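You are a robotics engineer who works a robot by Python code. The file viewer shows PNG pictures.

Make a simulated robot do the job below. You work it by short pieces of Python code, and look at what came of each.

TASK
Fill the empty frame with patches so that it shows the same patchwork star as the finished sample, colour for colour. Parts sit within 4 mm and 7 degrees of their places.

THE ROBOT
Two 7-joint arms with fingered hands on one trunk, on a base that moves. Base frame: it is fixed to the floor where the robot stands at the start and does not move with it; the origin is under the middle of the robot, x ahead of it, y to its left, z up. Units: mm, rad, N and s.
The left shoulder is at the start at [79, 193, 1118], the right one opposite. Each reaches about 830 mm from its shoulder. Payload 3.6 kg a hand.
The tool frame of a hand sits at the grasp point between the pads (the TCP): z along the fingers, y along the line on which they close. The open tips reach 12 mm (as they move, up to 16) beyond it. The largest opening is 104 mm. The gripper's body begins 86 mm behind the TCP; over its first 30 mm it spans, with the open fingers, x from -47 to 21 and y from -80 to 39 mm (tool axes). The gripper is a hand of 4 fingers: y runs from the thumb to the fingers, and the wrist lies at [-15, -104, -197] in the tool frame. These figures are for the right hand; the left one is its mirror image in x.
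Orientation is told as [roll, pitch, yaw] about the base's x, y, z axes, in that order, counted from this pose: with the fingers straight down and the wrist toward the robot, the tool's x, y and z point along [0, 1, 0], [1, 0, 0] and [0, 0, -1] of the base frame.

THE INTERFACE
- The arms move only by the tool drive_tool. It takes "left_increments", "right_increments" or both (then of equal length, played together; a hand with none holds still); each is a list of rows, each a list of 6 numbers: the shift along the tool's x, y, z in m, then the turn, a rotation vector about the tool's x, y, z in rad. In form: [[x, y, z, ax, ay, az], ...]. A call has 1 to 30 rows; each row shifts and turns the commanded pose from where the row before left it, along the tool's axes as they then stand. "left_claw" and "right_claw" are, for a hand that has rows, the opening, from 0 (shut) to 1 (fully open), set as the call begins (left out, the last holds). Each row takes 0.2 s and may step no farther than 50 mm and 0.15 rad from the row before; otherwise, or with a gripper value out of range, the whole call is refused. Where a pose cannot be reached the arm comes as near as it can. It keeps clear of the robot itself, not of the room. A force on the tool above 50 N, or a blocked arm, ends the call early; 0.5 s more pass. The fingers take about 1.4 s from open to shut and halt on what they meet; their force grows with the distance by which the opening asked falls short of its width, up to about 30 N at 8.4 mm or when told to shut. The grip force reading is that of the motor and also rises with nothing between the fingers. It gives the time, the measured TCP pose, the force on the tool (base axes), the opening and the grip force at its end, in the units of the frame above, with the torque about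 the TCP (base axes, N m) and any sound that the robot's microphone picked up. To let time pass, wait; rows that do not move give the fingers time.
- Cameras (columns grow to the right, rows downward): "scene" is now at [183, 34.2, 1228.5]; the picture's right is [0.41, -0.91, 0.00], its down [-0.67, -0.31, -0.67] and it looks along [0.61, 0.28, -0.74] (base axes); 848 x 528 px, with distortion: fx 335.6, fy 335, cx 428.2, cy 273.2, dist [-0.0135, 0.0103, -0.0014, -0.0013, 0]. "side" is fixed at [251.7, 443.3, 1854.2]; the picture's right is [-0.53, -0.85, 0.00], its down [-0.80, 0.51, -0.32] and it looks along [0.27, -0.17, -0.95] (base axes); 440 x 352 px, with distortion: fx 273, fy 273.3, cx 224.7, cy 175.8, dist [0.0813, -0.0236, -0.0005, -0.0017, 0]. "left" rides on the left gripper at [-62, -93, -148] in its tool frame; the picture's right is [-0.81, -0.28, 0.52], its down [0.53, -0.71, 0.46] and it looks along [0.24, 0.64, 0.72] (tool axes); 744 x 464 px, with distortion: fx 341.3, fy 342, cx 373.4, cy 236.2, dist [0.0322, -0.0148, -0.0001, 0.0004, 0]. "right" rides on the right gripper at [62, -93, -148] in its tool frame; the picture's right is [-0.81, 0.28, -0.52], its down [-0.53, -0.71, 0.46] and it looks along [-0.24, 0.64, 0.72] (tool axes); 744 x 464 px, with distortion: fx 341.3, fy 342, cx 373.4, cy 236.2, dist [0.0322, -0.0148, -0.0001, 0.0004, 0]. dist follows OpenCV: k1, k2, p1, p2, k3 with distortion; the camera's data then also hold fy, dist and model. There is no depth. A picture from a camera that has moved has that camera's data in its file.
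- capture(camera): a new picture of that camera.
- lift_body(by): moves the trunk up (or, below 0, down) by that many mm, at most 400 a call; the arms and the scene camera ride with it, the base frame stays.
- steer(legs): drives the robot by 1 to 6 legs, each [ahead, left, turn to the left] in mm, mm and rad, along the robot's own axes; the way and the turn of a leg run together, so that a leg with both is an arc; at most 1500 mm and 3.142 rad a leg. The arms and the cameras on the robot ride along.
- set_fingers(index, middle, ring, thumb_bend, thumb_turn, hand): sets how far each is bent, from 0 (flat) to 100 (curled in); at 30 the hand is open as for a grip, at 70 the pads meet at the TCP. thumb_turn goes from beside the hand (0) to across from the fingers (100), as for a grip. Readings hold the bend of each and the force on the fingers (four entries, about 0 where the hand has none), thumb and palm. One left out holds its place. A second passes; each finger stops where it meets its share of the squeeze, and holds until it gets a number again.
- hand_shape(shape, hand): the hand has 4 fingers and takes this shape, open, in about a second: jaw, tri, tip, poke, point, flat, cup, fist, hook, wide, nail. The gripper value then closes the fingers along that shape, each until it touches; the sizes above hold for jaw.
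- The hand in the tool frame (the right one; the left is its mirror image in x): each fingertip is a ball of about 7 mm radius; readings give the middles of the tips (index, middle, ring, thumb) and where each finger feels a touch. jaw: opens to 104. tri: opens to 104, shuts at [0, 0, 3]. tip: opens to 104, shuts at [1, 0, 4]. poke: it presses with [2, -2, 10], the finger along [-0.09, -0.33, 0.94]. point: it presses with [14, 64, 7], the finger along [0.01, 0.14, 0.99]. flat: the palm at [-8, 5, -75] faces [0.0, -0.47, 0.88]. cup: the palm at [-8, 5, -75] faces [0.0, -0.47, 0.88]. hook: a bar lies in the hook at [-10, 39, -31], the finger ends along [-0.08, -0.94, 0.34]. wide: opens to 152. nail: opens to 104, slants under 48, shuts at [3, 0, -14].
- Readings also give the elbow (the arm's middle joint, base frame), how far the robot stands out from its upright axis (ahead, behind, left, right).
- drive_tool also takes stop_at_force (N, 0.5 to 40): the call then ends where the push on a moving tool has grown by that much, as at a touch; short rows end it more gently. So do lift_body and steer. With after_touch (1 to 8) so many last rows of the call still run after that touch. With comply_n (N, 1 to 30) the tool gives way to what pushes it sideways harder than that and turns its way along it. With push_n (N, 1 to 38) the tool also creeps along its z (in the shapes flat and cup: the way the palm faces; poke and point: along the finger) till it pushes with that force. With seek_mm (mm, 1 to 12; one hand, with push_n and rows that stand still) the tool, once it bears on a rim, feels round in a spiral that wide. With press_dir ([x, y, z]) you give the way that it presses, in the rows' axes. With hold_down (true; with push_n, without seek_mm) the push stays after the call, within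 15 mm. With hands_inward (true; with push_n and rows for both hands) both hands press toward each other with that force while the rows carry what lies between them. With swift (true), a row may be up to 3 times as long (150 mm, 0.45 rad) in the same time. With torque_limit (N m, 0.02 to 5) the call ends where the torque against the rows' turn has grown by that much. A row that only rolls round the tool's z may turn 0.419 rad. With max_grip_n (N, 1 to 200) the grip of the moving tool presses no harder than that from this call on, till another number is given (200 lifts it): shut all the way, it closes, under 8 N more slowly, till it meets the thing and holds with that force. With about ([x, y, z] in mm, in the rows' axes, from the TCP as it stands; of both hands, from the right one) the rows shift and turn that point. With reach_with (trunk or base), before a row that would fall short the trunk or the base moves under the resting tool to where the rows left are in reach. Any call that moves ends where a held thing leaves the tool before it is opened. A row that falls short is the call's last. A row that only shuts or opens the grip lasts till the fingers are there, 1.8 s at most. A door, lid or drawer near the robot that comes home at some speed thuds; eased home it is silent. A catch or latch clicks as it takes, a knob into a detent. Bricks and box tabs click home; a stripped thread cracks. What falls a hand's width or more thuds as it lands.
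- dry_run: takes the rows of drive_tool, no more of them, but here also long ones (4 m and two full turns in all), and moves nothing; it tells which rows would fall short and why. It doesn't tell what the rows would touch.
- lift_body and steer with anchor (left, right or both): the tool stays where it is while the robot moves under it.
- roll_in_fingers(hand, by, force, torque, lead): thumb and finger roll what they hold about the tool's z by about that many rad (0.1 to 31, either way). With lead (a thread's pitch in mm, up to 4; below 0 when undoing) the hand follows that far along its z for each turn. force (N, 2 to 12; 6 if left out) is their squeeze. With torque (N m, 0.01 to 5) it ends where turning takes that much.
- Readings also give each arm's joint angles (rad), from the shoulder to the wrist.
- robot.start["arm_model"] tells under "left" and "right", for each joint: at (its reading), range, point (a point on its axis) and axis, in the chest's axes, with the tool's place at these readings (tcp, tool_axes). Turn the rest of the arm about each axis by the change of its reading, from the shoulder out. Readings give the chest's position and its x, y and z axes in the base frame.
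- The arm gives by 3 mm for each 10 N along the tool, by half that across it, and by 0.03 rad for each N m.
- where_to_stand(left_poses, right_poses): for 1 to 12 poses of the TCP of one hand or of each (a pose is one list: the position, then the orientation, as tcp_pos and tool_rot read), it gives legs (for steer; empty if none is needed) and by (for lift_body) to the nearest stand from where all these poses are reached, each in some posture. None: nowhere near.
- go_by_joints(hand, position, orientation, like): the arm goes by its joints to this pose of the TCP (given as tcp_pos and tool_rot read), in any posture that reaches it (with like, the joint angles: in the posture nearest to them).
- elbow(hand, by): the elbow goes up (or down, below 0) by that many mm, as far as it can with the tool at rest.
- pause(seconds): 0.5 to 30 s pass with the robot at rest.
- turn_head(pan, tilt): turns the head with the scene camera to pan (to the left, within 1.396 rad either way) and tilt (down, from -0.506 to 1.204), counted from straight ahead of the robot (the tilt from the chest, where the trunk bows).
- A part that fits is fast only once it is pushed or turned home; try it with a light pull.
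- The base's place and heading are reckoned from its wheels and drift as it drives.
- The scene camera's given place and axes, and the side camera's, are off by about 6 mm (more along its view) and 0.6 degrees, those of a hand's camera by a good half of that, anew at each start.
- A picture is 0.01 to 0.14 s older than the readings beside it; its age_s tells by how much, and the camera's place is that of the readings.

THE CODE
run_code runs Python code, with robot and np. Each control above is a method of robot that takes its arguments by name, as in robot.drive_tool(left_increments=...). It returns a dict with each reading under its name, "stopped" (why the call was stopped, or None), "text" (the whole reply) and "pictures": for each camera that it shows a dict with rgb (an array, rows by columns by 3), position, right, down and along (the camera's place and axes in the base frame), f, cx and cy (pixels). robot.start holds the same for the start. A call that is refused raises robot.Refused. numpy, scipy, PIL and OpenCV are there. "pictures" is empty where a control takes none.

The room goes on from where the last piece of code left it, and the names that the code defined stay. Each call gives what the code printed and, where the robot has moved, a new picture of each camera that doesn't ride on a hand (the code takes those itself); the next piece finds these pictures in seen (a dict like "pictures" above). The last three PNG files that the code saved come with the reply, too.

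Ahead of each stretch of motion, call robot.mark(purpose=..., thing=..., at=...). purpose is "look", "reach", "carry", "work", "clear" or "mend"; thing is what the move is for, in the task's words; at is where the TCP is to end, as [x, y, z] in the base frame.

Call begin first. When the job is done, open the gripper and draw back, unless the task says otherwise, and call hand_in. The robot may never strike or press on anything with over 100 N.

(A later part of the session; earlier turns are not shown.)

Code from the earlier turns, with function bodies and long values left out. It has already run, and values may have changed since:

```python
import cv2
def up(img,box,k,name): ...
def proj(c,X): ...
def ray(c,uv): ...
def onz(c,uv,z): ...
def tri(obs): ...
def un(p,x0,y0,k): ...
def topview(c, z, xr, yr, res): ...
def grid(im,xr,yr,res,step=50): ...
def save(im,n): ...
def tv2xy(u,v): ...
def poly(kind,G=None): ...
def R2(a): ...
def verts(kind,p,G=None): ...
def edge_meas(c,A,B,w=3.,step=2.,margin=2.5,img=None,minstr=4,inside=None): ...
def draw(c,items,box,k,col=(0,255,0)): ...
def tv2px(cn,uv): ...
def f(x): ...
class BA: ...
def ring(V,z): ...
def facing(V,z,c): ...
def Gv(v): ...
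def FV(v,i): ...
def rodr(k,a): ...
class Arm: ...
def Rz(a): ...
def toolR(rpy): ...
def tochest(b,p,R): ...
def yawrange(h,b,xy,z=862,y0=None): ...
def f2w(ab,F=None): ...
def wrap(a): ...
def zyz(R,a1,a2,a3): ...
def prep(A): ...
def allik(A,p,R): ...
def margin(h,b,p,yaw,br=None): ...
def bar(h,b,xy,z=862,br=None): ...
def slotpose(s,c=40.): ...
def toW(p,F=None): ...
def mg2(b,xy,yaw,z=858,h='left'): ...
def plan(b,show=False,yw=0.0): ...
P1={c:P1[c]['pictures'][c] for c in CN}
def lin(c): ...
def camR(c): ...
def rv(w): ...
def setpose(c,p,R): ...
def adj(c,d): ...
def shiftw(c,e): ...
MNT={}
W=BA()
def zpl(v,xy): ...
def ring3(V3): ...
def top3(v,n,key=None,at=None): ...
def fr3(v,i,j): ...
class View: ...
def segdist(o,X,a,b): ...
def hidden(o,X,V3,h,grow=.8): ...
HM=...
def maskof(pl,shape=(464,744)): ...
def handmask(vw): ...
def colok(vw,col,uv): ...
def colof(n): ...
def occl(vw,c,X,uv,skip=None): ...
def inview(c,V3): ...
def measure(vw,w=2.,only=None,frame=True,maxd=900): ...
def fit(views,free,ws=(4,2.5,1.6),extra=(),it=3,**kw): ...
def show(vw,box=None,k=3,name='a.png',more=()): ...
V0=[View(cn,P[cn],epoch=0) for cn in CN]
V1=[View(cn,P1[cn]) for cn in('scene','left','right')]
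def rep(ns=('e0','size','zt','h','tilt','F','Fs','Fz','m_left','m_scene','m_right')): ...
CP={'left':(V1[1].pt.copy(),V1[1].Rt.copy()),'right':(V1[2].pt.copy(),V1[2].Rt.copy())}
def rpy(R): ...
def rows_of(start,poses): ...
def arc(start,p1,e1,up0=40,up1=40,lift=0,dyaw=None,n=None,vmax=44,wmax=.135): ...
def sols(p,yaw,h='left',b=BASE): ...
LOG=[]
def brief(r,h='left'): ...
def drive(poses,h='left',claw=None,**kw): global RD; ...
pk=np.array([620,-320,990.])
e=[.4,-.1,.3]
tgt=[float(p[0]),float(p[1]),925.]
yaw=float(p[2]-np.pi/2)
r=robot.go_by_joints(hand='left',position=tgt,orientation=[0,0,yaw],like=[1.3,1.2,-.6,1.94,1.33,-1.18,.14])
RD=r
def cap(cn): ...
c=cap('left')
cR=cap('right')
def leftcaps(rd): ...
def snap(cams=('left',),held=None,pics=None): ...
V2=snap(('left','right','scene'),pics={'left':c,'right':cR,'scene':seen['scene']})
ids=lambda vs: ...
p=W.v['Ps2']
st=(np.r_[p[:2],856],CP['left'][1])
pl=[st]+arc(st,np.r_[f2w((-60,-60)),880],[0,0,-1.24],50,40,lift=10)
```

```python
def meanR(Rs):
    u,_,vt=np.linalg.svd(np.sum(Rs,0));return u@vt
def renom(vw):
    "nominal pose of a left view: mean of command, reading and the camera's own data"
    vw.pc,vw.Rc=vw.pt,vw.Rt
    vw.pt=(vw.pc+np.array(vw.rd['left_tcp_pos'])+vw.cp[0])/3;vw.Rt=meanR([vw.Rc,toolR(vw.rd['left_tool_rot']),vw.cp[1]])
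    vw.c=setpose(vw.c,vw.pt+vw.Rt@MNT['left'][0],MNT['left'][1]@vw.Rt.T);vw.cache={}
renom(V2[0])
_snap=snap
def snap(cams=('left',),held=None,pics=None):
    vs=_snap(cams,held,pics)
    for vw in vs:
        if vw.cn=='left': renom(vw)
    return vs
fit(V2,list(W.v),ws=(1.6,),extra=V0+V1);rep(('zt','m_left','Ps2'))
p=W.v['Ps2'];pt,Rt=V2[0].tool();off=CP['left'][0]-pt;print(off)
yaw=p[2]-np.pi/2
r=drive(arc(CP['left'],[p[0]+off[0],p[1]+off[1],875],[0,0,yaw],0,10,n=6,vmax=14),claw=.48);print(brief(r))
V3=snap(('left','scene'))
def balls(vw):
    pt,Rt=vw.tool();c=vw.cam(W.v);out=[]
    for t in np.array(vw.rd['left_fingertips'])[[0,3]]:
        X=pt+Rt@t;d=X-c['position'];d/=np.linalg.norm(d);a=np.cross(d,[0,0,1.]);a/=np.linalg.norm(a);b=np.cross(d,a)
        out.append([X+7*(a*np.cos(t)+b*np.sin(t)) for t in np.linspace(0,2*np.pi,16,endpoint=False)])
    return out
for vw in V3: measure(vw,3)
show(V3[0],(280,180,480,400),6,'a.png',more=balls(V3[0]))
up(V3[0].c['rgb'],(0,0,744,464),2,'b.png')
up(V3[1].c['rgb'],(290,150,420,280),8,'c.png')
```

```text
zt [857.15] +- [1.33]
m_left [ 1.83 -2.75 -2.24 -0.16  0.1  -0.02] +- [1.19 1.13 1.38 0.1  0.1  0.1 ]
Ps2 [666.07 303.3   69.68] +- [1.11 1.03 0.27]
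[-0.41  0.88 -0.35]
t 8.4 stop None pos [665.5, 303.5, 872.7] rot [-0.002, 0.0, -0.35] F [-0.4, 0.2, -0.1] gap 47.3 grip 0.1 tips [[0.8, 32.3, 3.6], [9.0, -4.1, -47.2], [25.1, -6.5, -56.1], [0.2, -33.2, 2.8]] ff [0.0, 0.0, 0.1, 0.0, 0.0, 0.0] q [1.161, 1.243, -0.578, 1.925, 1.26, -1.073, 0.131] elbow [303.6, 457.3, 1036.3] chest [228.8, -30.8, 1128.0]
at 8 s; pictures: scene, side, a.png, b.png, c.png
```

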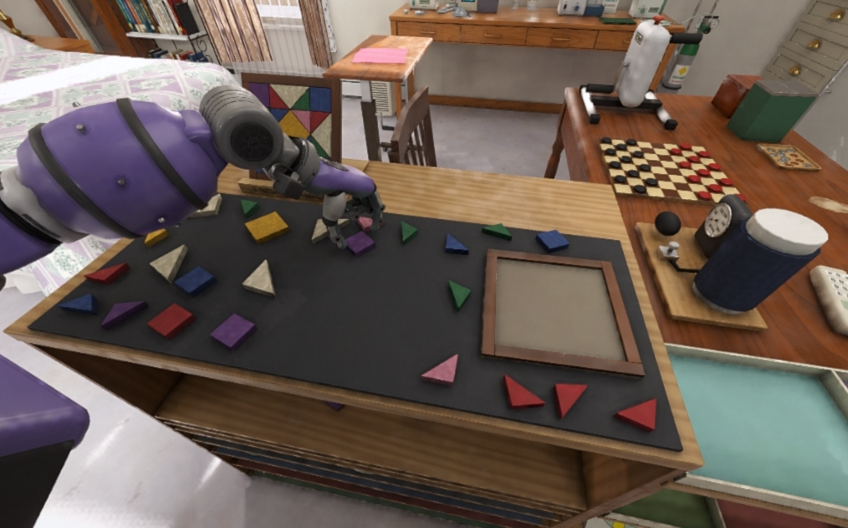

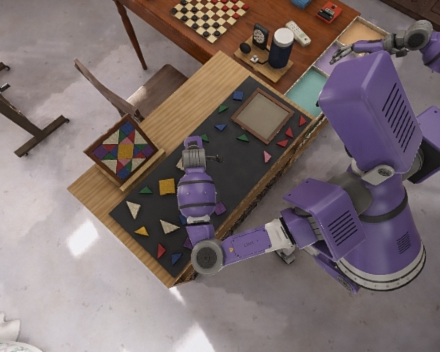

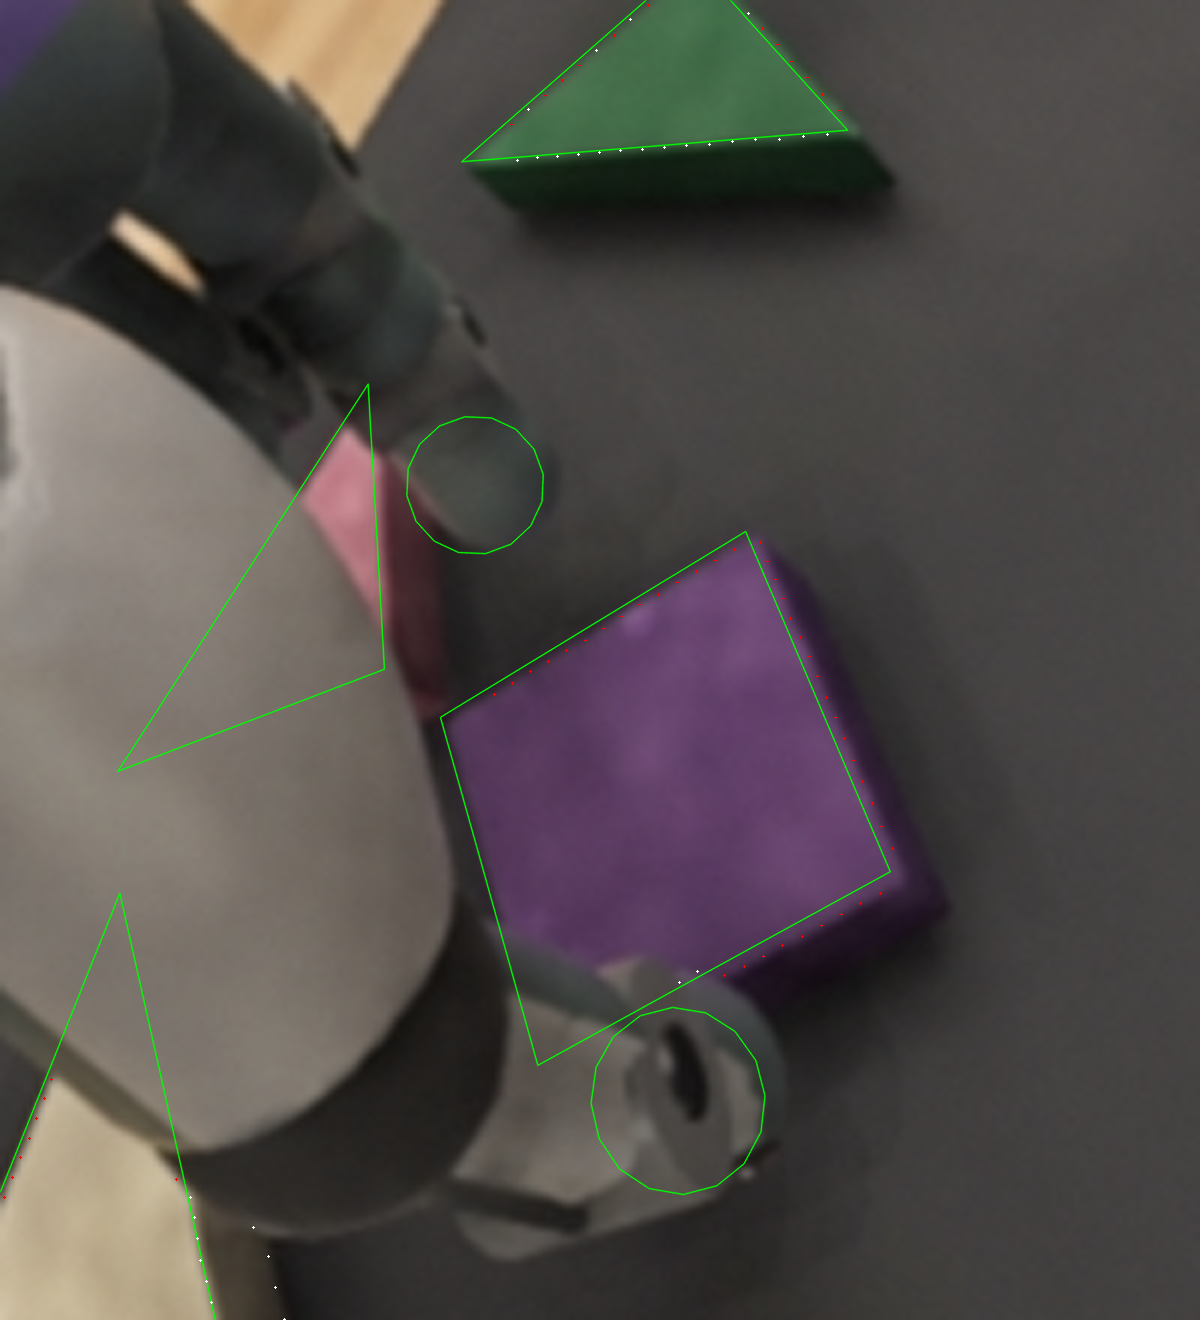

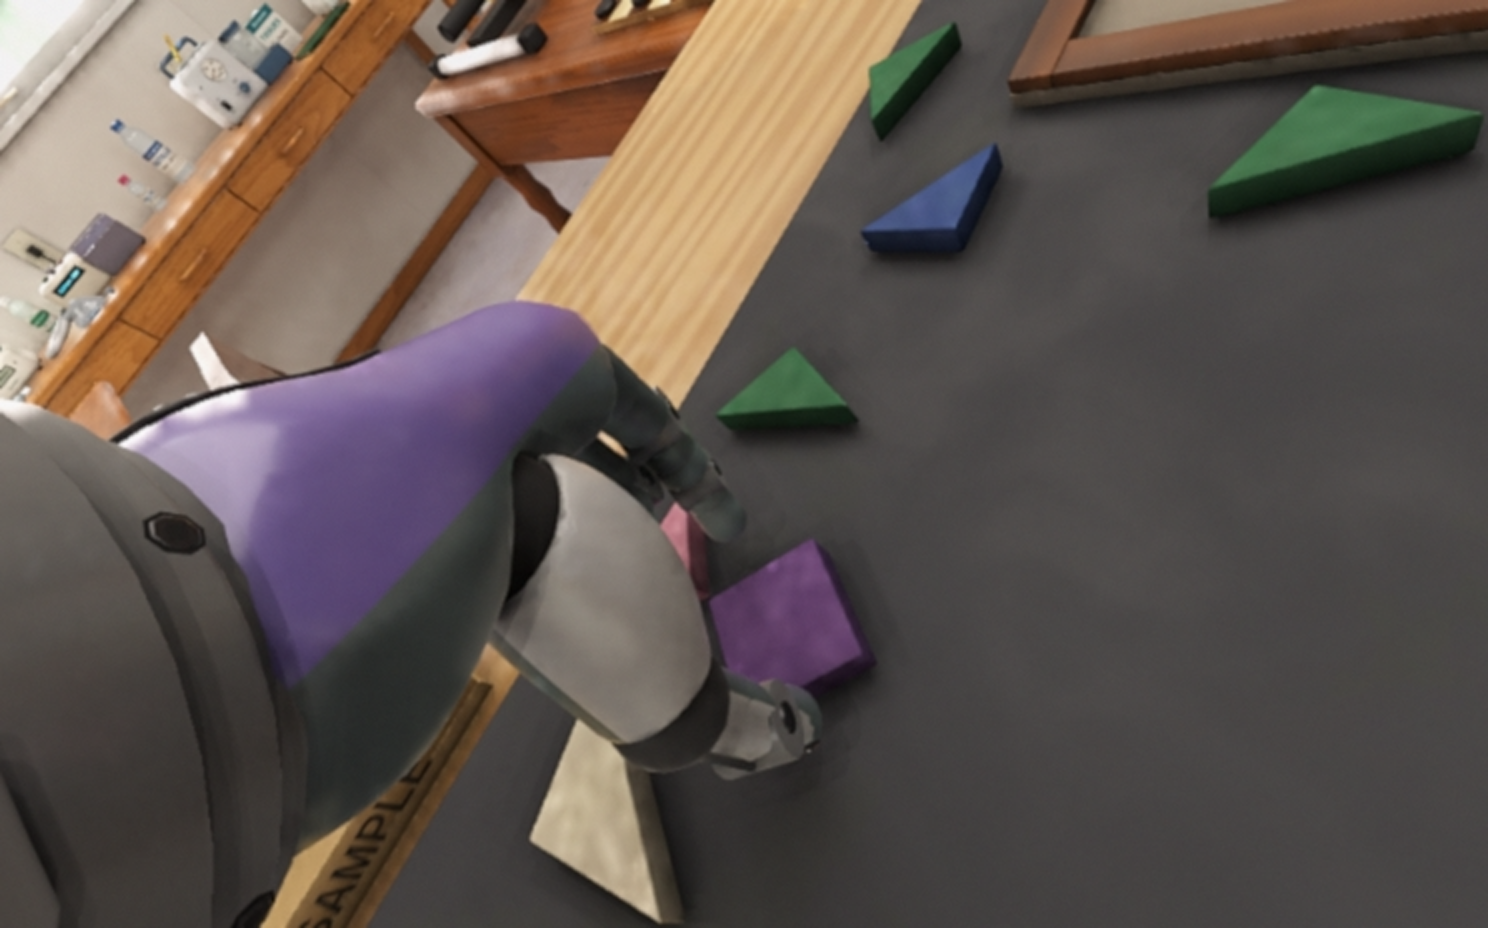

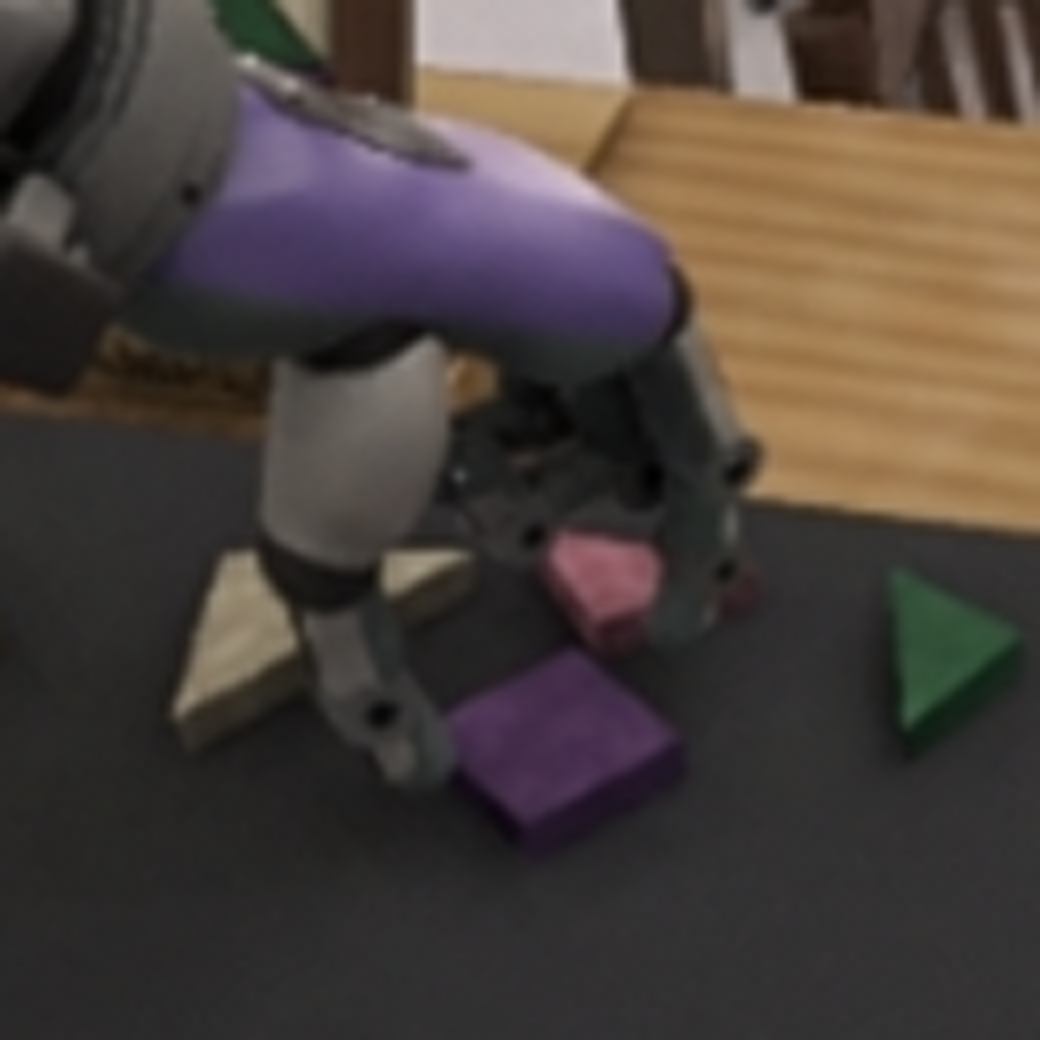

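```python
print(V3[0].cp[0],V3[0].rd['left_tcp_pos'],V3[0].pc,rpy(V3[0].Rc)*1000,V3[0].c['age_s'])
V3b=snap(('left',));print(V3b[0].pc,rpy(V3b[0].Rc)*1000,V3b[0].c['age_s'])
print(np.abs(V3b[0].c['rgb'].astype(int)-V3[0].c['rgb']).mean())
for vw in V3+V3b: W.pr[vw.id]=(np.zeros(6),np.array([1.5]*3+[.004]*3))
print(fit(V3+V3b,ids(V3+V3b),ws=(4,2.5,1.6)))
for vw in (V2[0],V3[0],V3b[0]):
    pt,Rt=vw.tool();print(pt-vw.cp[0],(rpy(Rt)-rpy(vw.cp[1]))*1000)
print(RD['text'])
```

```text
[665.66 304.18 875.  ] [665.5, 303.5, 872.7] [666.93 304.38 873.8 ] [  -2.33   -0.73 -351.08] 0.11
[666.93 304.38 873.8 ] [  -2.33   -0.73 -351.08] 0.11
5.15333877919911
(1227, 0.096)
[ 0.41 -0.88  0.35] [-0.33 -1.92  2.95]
[ 2.46  0.35 -2.12] [-7.61 -0.2  -1.76]
[ 2.45  0.35 -2.12] [-7.58 -0.29 -1.73]
time: 8.4
left_tcp_pos: [665.5, 303.5, 872.7]
left_tool_rot: [-0.002, 0.0, -0.35]
left_ft_force: [-0.4, 0.2, -0.1]
left_ft_torque: [0.02, -0.02, -0.02]
left_finger_gap: 47.3
left_grip_force: 0.1
left_shape: tip
left_bend: [50.0, 93.0, 95.0, 52.0, 100.0]
left_finger forces: [0.0, 0.0, 0.1, 0.0, 0.0, 0.0]
left_fingertips: [[0.8, 32.3, 3.6], [9.0, -4.1, -47.2], [25.1, -6.5, -56.1], [0.2, -33.2, 2.8]]
left_joint angles: [1.161, 1.243, -0.578, 1.925, 1.26, -1.073, 0.131]
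left_elbow: [303.6, 457.3, 1036.3]
right_tcp_pos: [615.6, -318.2, 991.6]
right_tool_rot: [0.399, -0.1, 0.3]
right_ft_force: [0.0, 0.4, 0.4]
right_ft_torque: [0.01, -0.02, 0.01]
right_finger_gap: 103.5
right_grip_force: 0.1
right_shape: jaw
right_bend: [30.0, 30.0, 30.0, 30.0, 97.0]
right_finger forces: [0.0, 0.1, 0.0, 0.1, 0.0, 0.0]
right_fingertips: [[6.5, 58.2, 3.4], [-11.3, 58.4, 4.0], [-27.2, 59.5, -0.2], [-0.4, -58.7, 2.2]]
right_joint angles: [2.004, 1.726, -1.332, 2.098, -1.204, 0.878, -2.985]
right_elbow: [253.5, -534.4, 1129.1]
left joints allow a turn about the tool's z of: [2.967, -2.793]
trunk travel left (down, up): [-350.0, 186.0]
robot x, y, heading: [170.3, -32.0, 0.052]
stands out: [567.0, 273.0, 556.0, 567.0]
chest position: [228.8, -30.8, 1128.0]
chest axes: [[0.8502, 0.0472, -0.5243], [-0.0555, 0.9985, 0.0], [0.5235, 0.0291, 0.8516]]
head pan, tilt: [0.424, 0.834]
at 8 s; pictures: none, as the robot has not moved
```

```python
d=V3b[0].c['rgb'].astype(int)-V3[0].c['rgb'];print(d.mean((0,1)),d.std((0,1)),V3[0].c['rgb'].mean())
RD=robot.pause(seconds=.6);print(brief(RD))
V4=snap(('left',));vw=V4[0];W.pr[vw.id]=(np.zeros(6),np.array([1.5]*3+[.004]*3))
print(vw.pc,rpy(vw.Rc)*1000)
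print(fit(V4,ids(V4),ws=(4,2.5,1.6)))
pt,Rt=vw.tool();print(pt-vw.cp[0],(rpy(Rt)-rpy(vw.cp[1]))*1000,W.sd[vw.id])
```

```text
[5.6  5.08 4.78] [2.75 2.38 2.2 ] 87.43161576133976
t 9.0 stop None pos [665.6, 303.4, 873.0] rot [-0.003, 0.0, -0.35] F [-0.1, 0.1, -0.3] gap 47.3 grip 0.2 tips [[0.8, 32.3, 3.6], [9.0, -4.1, -47.2], [25.1, -6.5, -56.1], [0.2, -33.2, 2.8]] ff [0.0, 0.0, 0.1, 0.0, 0.0, 0.1] q [1.161, 1.243, -0.578, 1.925, 1.26, -1.073, 0.131] elbow [303.6, 457.3, 1036.3] chest [228.8, -30.8, 1128.0]
[667.11 304.2  874.15] [  -2.55   -1.4  -351.19]
(327, 0.108)
[ 2.68  0.24 -1.58] [-7.73 -1.06 -1.9 ] [0.05 0.05 0.05 0.   0.   0.  ]
at 9 s; pictures: scene, side
```

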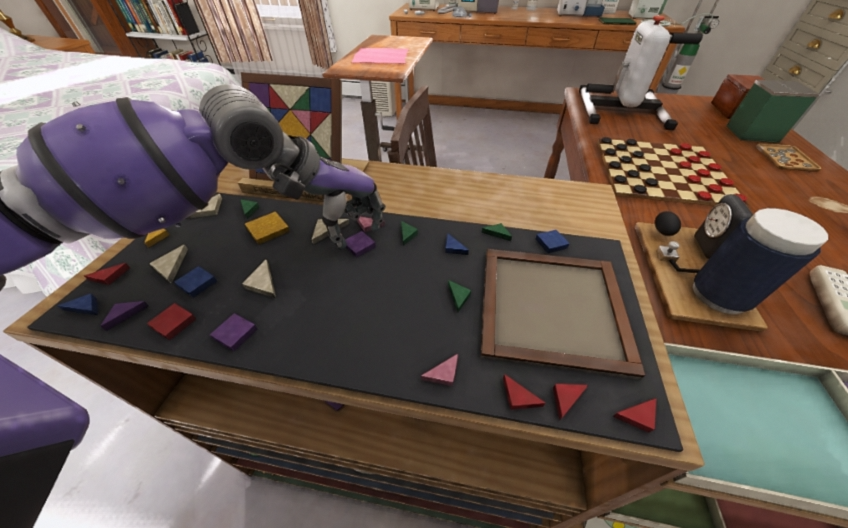

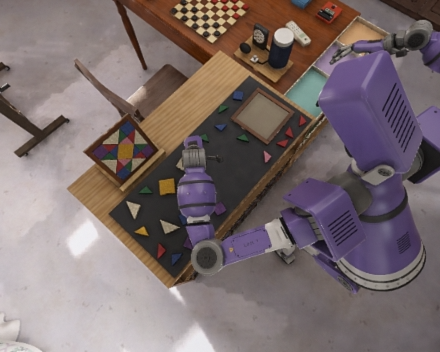

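```python
VIEWS_OK=V0+V1+V2+[V3[1]]+V4
W.pr[V2[0].id]=W.pr[V4[0].id]=(np.zeros(6),np.array([.8]*3+[.003]*3))
def handmask(vw):
    if vw.cn!='left' or vw.rd is None or vw.rd['left_finger_gap']>100: return maskof(HM[vw.cn])
    m=maskof(np.array([(0,400),(120,432),(370,345),(520,292),(600,310),(680,395),(690,470),(675,520),(700,580),(718,660),(732,680),(728,740),(690,775),(630,770),(490,650),(440,740),(300,860),(275,928),(0,928)])/2).astype(np.uint8)
    T=np.array(vw.rd['left_fingertips']);c=vw.cam(W.v);pt,Rt=vw.tool()
    ti=proj(c,pt+Rt@T[0])[0];tt=proj(c,pt+Rt@T[3])[0]
    cv2.line(m,(335,215),tuple(np.round(ti).astype(int)),1,28);cv2.line(m,(350,362),tuple(np.round(tt).astype(int)),1,40)
    return m>0
for vw in V4: del vw.mask
print(fit(V4+V2,list(W.v),ws=(2.5,1.6),extra=V0+V1+[V3[1]]))
rep(('size','zt','h','tilt','F','Fs','Fz','m_left','Ps2'))
def errs(vw):
    pt,Rt=vw.tool()
    print('true-cmd',pt-vw.cp[0],(rpy(Rt)-rpy(vw.cp[1]))*1000,'| true-read',pt-vw.rd['left_tcp_pos'],(rpy(Rt)-vw.rd['left_tool_rot'])*1000,'| true-cam',pt-vw.pc,(rpy(Rt)-rpy(vw.Rc))*1000)
errs(V2[0]);errs(V4[0])
pt,Rt=V4[0].tool();print('piece top in tool',Rt.T@(top3(W.v,'Ps2').mean(0)-pt))
show(V4[0],(280,180,480,400),6,'a.png',more=balls(V4[0]))
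```

```text
(5128, 0.075)
size [38.2  54.71 37.13 53.98] +- [0.1  0.27 0.09 0.15]
zt [857.27] +- [1.33]
h [10.48] +- [0.12]
tilt [ 1.   -1.08] +- [1.28 1.35]
F [687.15 -12.82  18.64] +- [1.04 0.93 0.11]
Fs [80.21 96.12] +- [0.19 0.23]
Fz [-0.15 -5.  ] +- [0.09 2.  ]
m_left [ 1.37 -2.29 -1.13 -0.09  0.24 -0.04] +- [1.19 1.13 1.38 0.1  0.1  0.11]
Ps2 [665.33 303.02  69.65] +- [1.12 1.03 0.18]
true-cmd [ 0.41 -0.99 -0.2 ] [-2.68 -2.64  1.82] | true-read [ 0.68 -0.28 -0.5 ] [-0.68 -2.64 -1.18] | true-cam [-0.96  0.46 -0.07] [ 1.3  -0.17  1.76]
true-cmd [ 1.17 -0.22 -0.59] [-2.7  -1.95  3.03] | true-read [1.24 0.57 1.41] [ 0.3  -1.95 -1.66] | true-cam [-0.28 -0.23  0.26] [-0.15 -0.55 -0.47]
piece top in tool [-1.37 -1.12 17.34]
at 9 s; pictures: a.png
```

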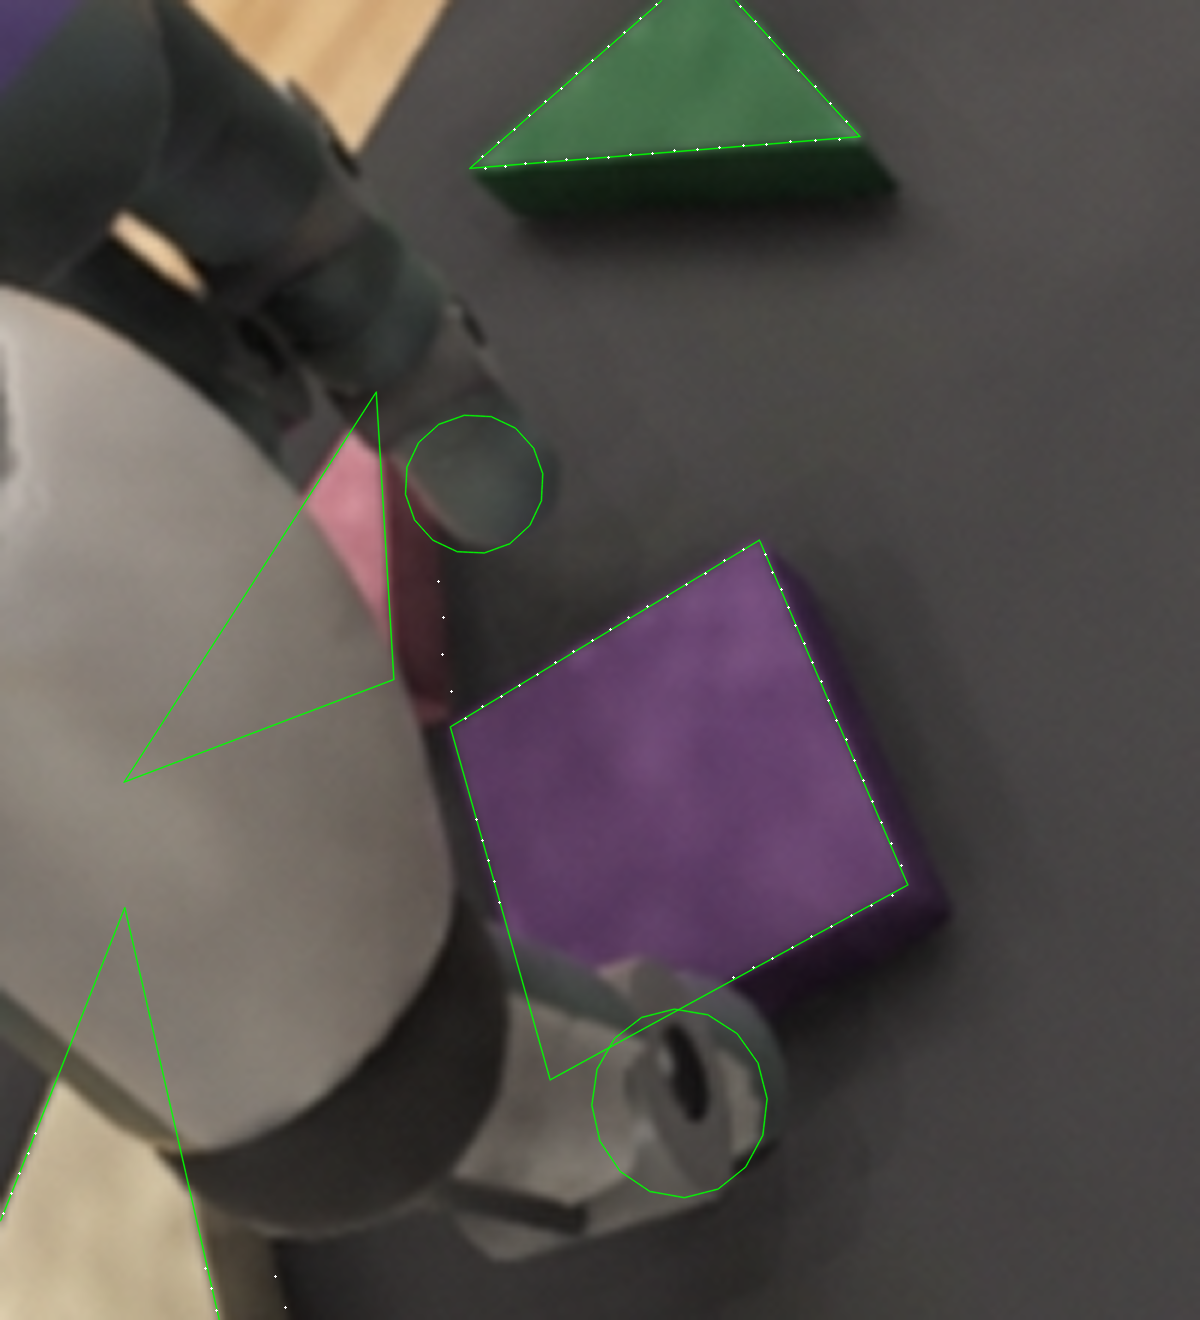

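```python
def line(start,steps):
    "poses after the given steps (base axes, mm; a fourth number turns about z)"
    p,R=start;out=[]
    for s in steps:
        p=p+np.array(s[:3],float)
        if len(s)>3: R=Rz(s[3])@R
        out.append((p,R))
    return out
d=CP['left'][1]@[-1,-.7,0];st0=CP['left']
r=drive(line(st0,[d/2+[0,0,-4],d/2+[0,0,-4],[0,0,-3],[0,0,-2]]+[[0,0,-.6]]*14),stop_at_force=1.5);print(r['text'])
```

```text
time: 11.4
left_tcp_pos: [665.2, 302.9, 859.1]
left_tool_rot: [-0.003, 0.0, -0.35]
left_ft_force: [-0.5, 0.3, 0.6]
left_ft_torque: [-0.01, -0.01, -0.02]
left_finger_gap: 47.4
left_grip_force: 0.0
left_shape: tip
left_bend: [50.0, 93.0, 95.0, 52.0, 100.0]
left_finger forces: [0.4, 0.0, 0.0, 0.1, 0.0, 0.0]
left_fingertips: [[0.8, 32.3, 3.6], [9.0, -4.1, -47.2], [25.1, -6.5, -56.1], [0.2, -33.2, 2.8]]
left_touch: [[-3.0, 35.2, 12.4], -, -, -]
left_joint angles: [1.129, 1.241, -0.586, 1.925, 1.239, -1.038, 0.134]
left_elbow: [303.2, 458.6, 1033.5]
right_tcp_pos: [615.6, -318.1, 991.6]
right_tool_rot: [0.399, -0.1, 0.3]
right_ft_force: [0.6, 0.3, 1.1]
right_ft_torque: [0.0, 0.05, 0.0]
right_finger_gap: 103.5
right_grip_force: 0.1
right_shape: jaw
right_bend: [30.0, 30.0, 30.0, 30.0, 97.0]
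right_finger forces: [0.0, 0.0, 0.0, 0.0, 0.0, 0.0]
right_fingertips: [[6.5, 58.2, 3.4], [-11.3, 58.4, 4.0], [-27.2, 59.5, -0.2], [-0.4, -58.7, 2.2]]
right_joint angles: [2.004, 1.726, -1.332, 2.098, -1.204, 0.878, -2.985]
right_elbow: [253.5, -534.4, 1129.1]
left joints allow a turn about the tool's z of: [2.967, -2.793]
trunk travel left (down, up): [-350.0, 186.0]
robot x, y, heading: [170.3, -32.0, 0.052]
stands out: [566.0, 273.0, 556.0, 567.0]
chest position: [228.7, -30.8, 1128.0]
chest axes: [[0.8502, 0.0472, -0.5243], [-0.0555, 0.9985, 0.0], [0.5235, 0.0291, 0.8516]]
head pan, tilt: [0.424, 0.834]
stopped in row 10 (left hand): the force on the tool changed by as much as was asked; the commanded pose now lies on the row's line, as far along as the tool got
at 11 s; pictures: scene, side
```

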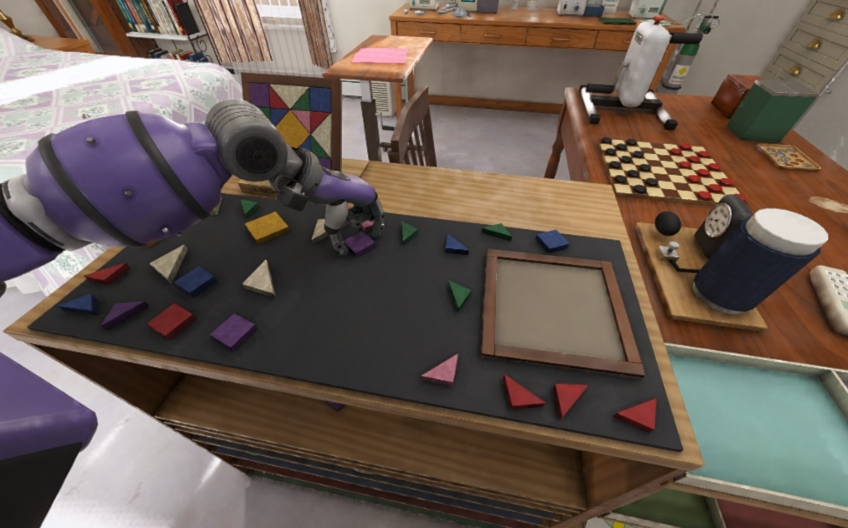

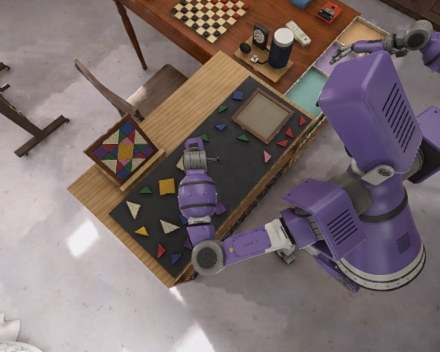

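```python
CP['left']=(st0[0]+d+[0,0,859.1-873.0],st0[1])
V5=snap(('left','scene'));W.pr[V5[0].id]=(np.zeros(6),np.array([.8]*3+[.003]*3))
print(fit(V5,ids(V5),ws=(4,2.5,1.6)))
errs(V5[0]);pt,Rt=V5[0].tool();print('piece top in tool',Rt.T@(top3(W.v,'Ps2').mean(0)-pt))
avg=np.mean([cap('left')['rgb'].astype(float) for _ in range(6)],0)
g=(np.clip(avg/130,0,1)**.8*255).astype(np.uint8)
up(g,(310,220,450,400),8,'a.png')
avg=np.mean([cap('scene')['rgb'].astype(float) for _ in range(6)],0)
g=(np.clip(avg/130,0,1)**.8*255).astype(np.uint8)
up(g,(315,190,400,265),12,'b.png')
```

```text
(872, 0.076)
true-cmd [ 0.62 -0.61 -0.63] [-2.66 -2.33  2.96] | true-read [ 0.08 -0.02  1.37] [ 0.34 -2.33 -1.73] | true-cam [-0.58  0.06 -0.43] [ 0.34  3.15 -0.48]
piece top in tool [ 0.15 -0.    3.4 ]
at 11 s; pictures: a.png, b.png
```

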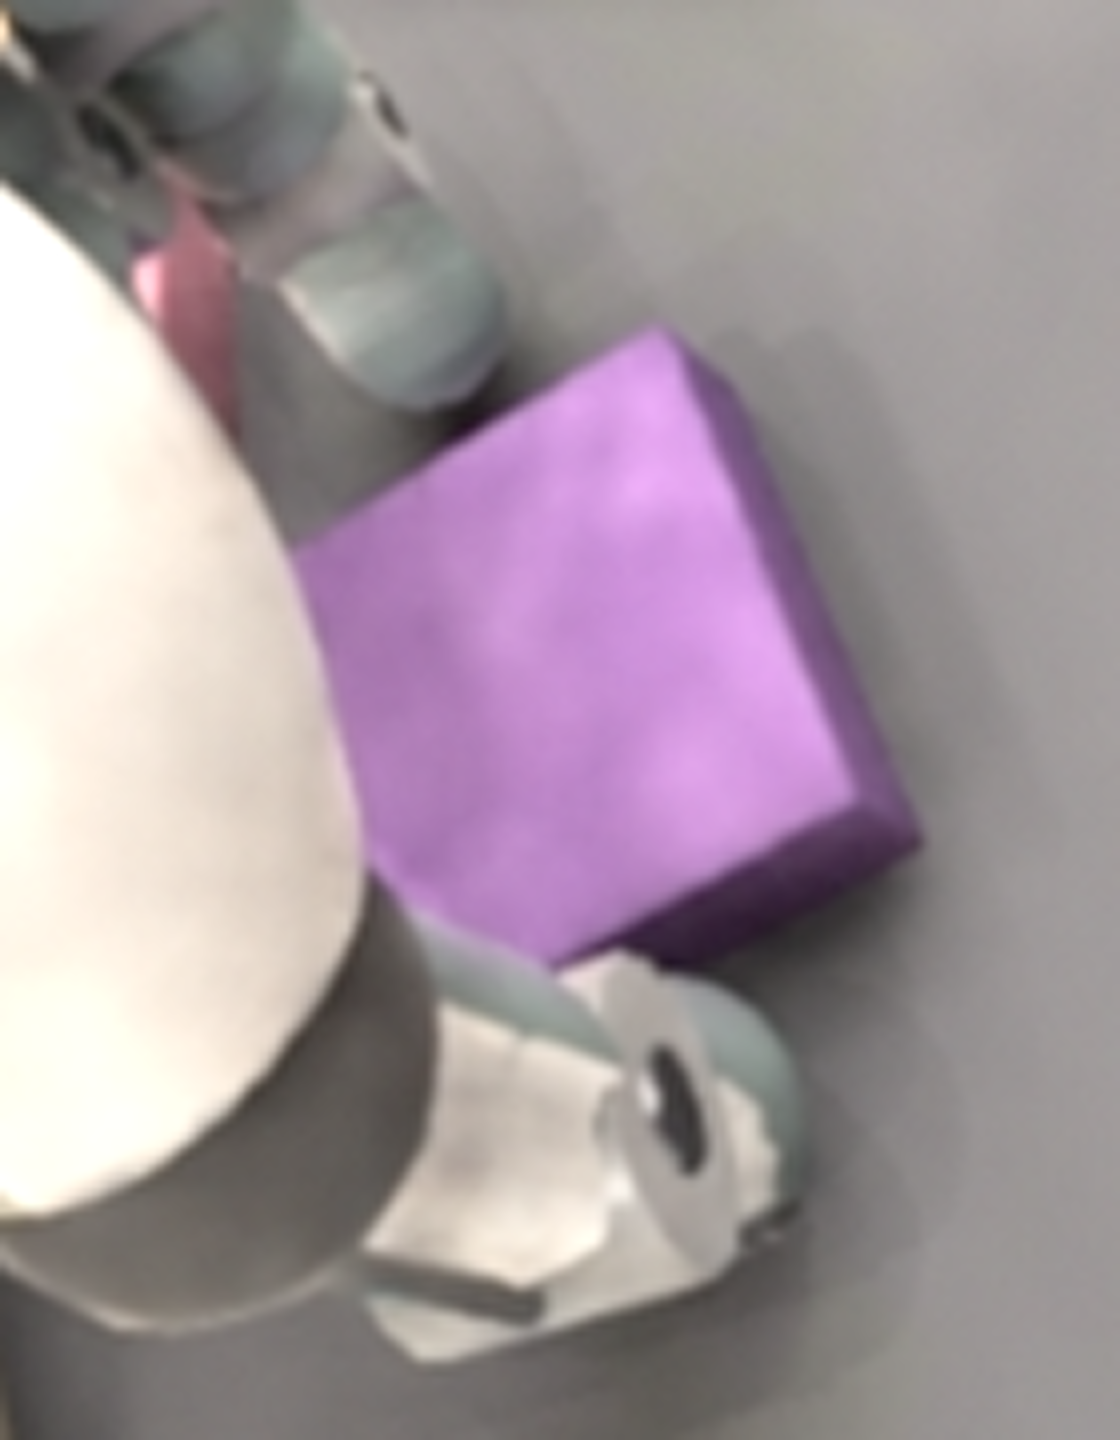

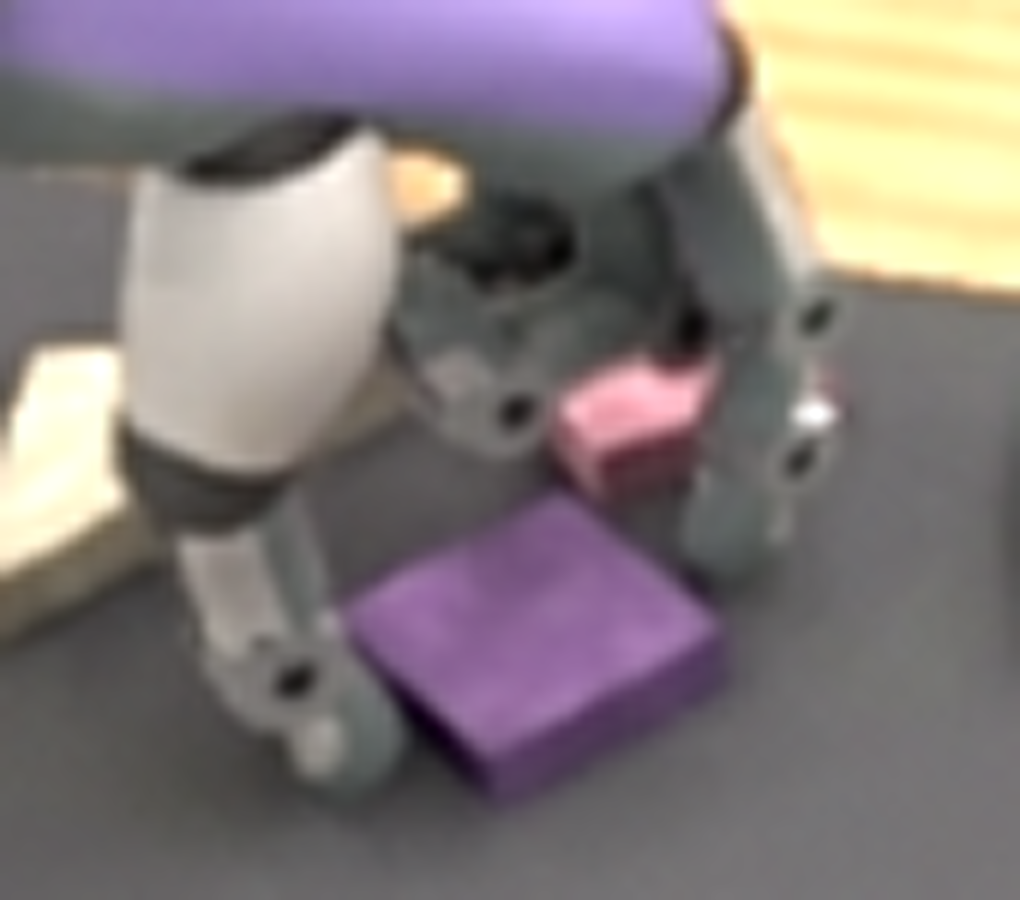

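```python
cl,cs_=V5[0].cam(W.v),V5[1].cam(W.v);pt,Rt=V5[0].tool()
for a,b_ in (((415,315),(727,535)),((685,1100),(348,740))):
    X,e=tri([(cl,un(a,310,220,8)),(cs_,un(b_,315,190,12))]);print(Rt.T@(X-pt),e)
    d_=Rt.T@ray(cl,un(a,310,220,8))[0];o=Rt.T@(cl['position']-pt)
    for z in (3.5,5,6.3): print('  on hand-camera ray at z',z,o+d_*(z-o[2])/d_[2])
```

```text
[-0.4  33.42  6.33] [array([0.6, 0.6]), array([ 0.1, -0.3])]
  on hand-camera ray at z 3.5 [-1.29 31.8   3.5 ]
  on hand-camera ray at z 5 [-0.67 33.02  5.  ]
  on hand-camera ray at z 6.3 [-0.13 34.08  6.3 ]
[ -0.29 -29.59   7.01] [array([0.1, 0.2]), array([ 0., -0.])]
  on hand-camera ray at z 3.5 [ -1.73 -30.9    3.5 ]
  on hand-camera ray at z 5 [ -1.11 -30.29   5.  ]
  on hand-camera ray at z 6.3 [ -0.58 -29.77   6.3 ]
at 11 s; pictures: none, as the robot has not moved
```

```python
PIN=np.array([-.4,1.9,6.4])
d=CP['left'][1]@[.5,-1.9,0]
r=drive(line(CP['left'],[d*.5+[0,0,3],d*.5+[0,0,2.5],[0,0,0]]));print(brief(r))
V6=snap(('left',));W.pr[V6[0].id]=(np.zeros(6),np.array([.8]*3+[.003]*3));print(fit(V6,ids(V6),ws=(4,2.5,1.6)))
errs(V6[0]);pt,Rt=V6[0].tool();pre=Rt.T@(top3(W.v,'Ps2').mean(0)-pt);print('piece top in tool',pre)
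if abs(pre[2]-8.9)<1.0:
    r=drive(line(CP['left'],[[0,0,0]]),claw=0,max_grip_n=4);print(brief(r),r.get('left_touch'))
    c=cap('left');up(c['rgb'],(310,220,450,400),7,'a.png')
```

```text
t 12.1 stop None pos [662.9, 306.0, 863.9] rot [-0.002, 0.0, -0.35] F [0.0, 0.9, 0.5] gap 47.4 grip 0.0 tips [[0.8, 32.3, 3.6], [9.0, -4.1, -47.2], [25.1, -6.5, -56.1], [0.2, -33.2, 2.8]] ff [0.0, 0.1, 0.1, 0.0, 0.0, 0.0] q [1.129, 1.253, -0.579, 1.93, 1.251, -1.04, 0.133] elbow [298.8, 459.2, 1036.2] chest [228.8, -30.8, 1128.0]
(329, 0.085)
true-cmd [ 0.18  0.14 -2.19] [-2.22 -2.11  2.66] | true-read [ 0.33 -1.25  0.51] [-0.22 -2.11 -2.03] | true-cam [ 0.21  0.28 -0.49] [ 2.04 -0.15 -0.25]
piece top in tool [-0.89  2.56  7.35]
at 12 s; pictures: scene, side
```

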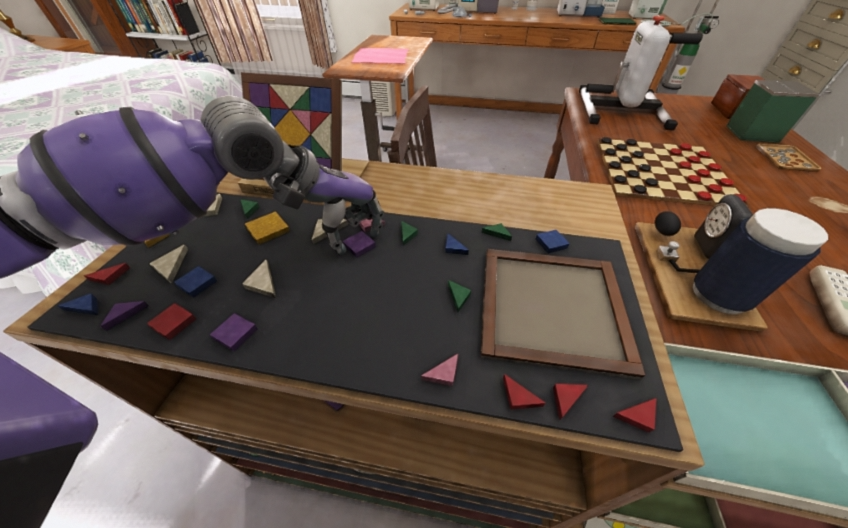

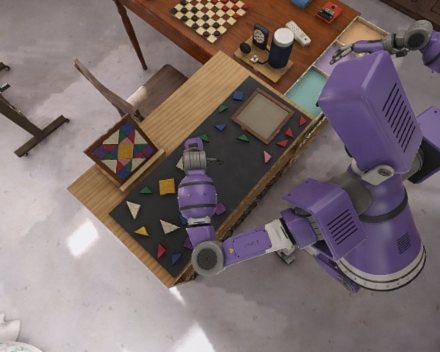

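```python
def look(cams=('left',),held=None,sig=(.8,.003),pics=None):
    vs=snap(cams,held,pics)
    for vw in vs: W.pr[vw.id]=(np.zeros(6),np.array([sig[0]]*3+[sig[1]]*3))
    return vs
V7=look();print(fit(V7,ids(V7),ws=(4,2.5,1.6)),V7[0].c['age_s'])
pt,Rt=V7[0].tool();print('piece top in tool',Rt.T@(top3(W.v,'Ps2').mean(0)-pt))
RD=robot.pause(seconds=.5);print(brief(RD))
V7=look();print(fit(V7,ids(V7),ws=(4,2.5,1.6)),V7[0].c['age_s'])
pt,Rt=V7[0].tool();print('piece top in tool',Rt.T@(top3(W.v,'Ps2').mean(0)-pt))
```

```text
(330, 0.088) 0.097
piece top in tool [-0.89  2.56  7.34]
t 12.6 stop None pos [663.0, 305.9, 863.8] rot [-0.003, 0.0, -0.35] F [0.7, -0.1, -0.8] gap 47.4 grip 0.1 tips [[0.8, 32.3, 3.6], [9.0, -4.1, -47.2], [25.1, -6.5, -56.1], [0.2, -33.2, 2.8]] ff [0.1, 0.0, 0.0, 0.1, 0.0, 0.0] q [1.131, 1.253, -0.579, 1.93, 1.251, -1.042, 0.133] elbow [300.6, 460.2, 1036.8] chest [228.8, -30.8, 1128.0]
(328, 0.076) 0.108
piece top in tool [-1.18  2.16  7.82]
at 13 s; pictures: scene, side
```

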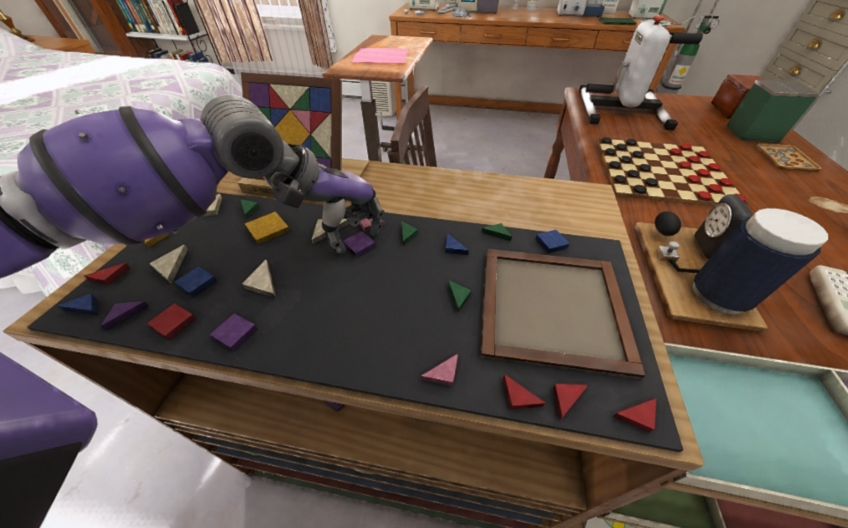

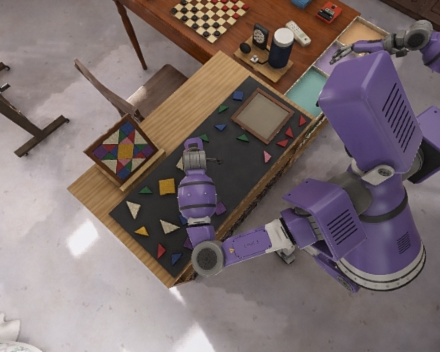

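```python
r=drive(line(CP['left'],[[0,0,1.0],[0,0,0],[0,0,0],[0,0,0],[0,0,0]]),claw=0,max_grip_n=4);print(brief(r),r.get('left_touch'))
V8=look();c=V8[0].c;up(c['rgb'],(310,220,450,400),7,'a.png')
print(r['text'][-400:])
```

```text
t 14.1 stop None pos [662.7, 305.8, 865.8] rot [-0.002, 0.0, -0.35] F [-0.3, 1.0, 1.3] gap 31.9 grip 4.2 tips [[0.3, 25.1, 4.2], [8.9, -4.6, -53.4], [25.5, -7.0, -61.5], [0.3, -23.7, 3.8]] ff [3.8, 0.0, 0.1, 0.0, 4.1, 0.0] q [1.133, 1.253, -0.578, 1.93, 1.255, -1.045, 0.133] elbow [300.1, 457.8, 1037.6] chest [228.7, -30.8, 1128.1] [[-0.7, 20.5, 6.7], None, None, [0.5, -19.0, 6.3]]
, -2.985]
right_elbow: [253.5, -534.4, 1129.1]
left joints allow a turn about the tool's z of: [2.967, -2.793]
trunk travel left (down, up): [-350.0, 186.0]
robot x, y, heading: [170.3, -32.0, 0.052]
stands out: [564.0, 273.0, 557.0, 567.0]
chest position: [228.7, -30.8, 1128.1]
chest axes: [[0.8503, 0.0472, -0.5242], [-0.0555, 0.9985, 0.0], [0.5234, 0.0291, 0.8516]]
head pan, tilt: [0.424, 0.834]
at 14 s; pictures: scene, side, a.png
```

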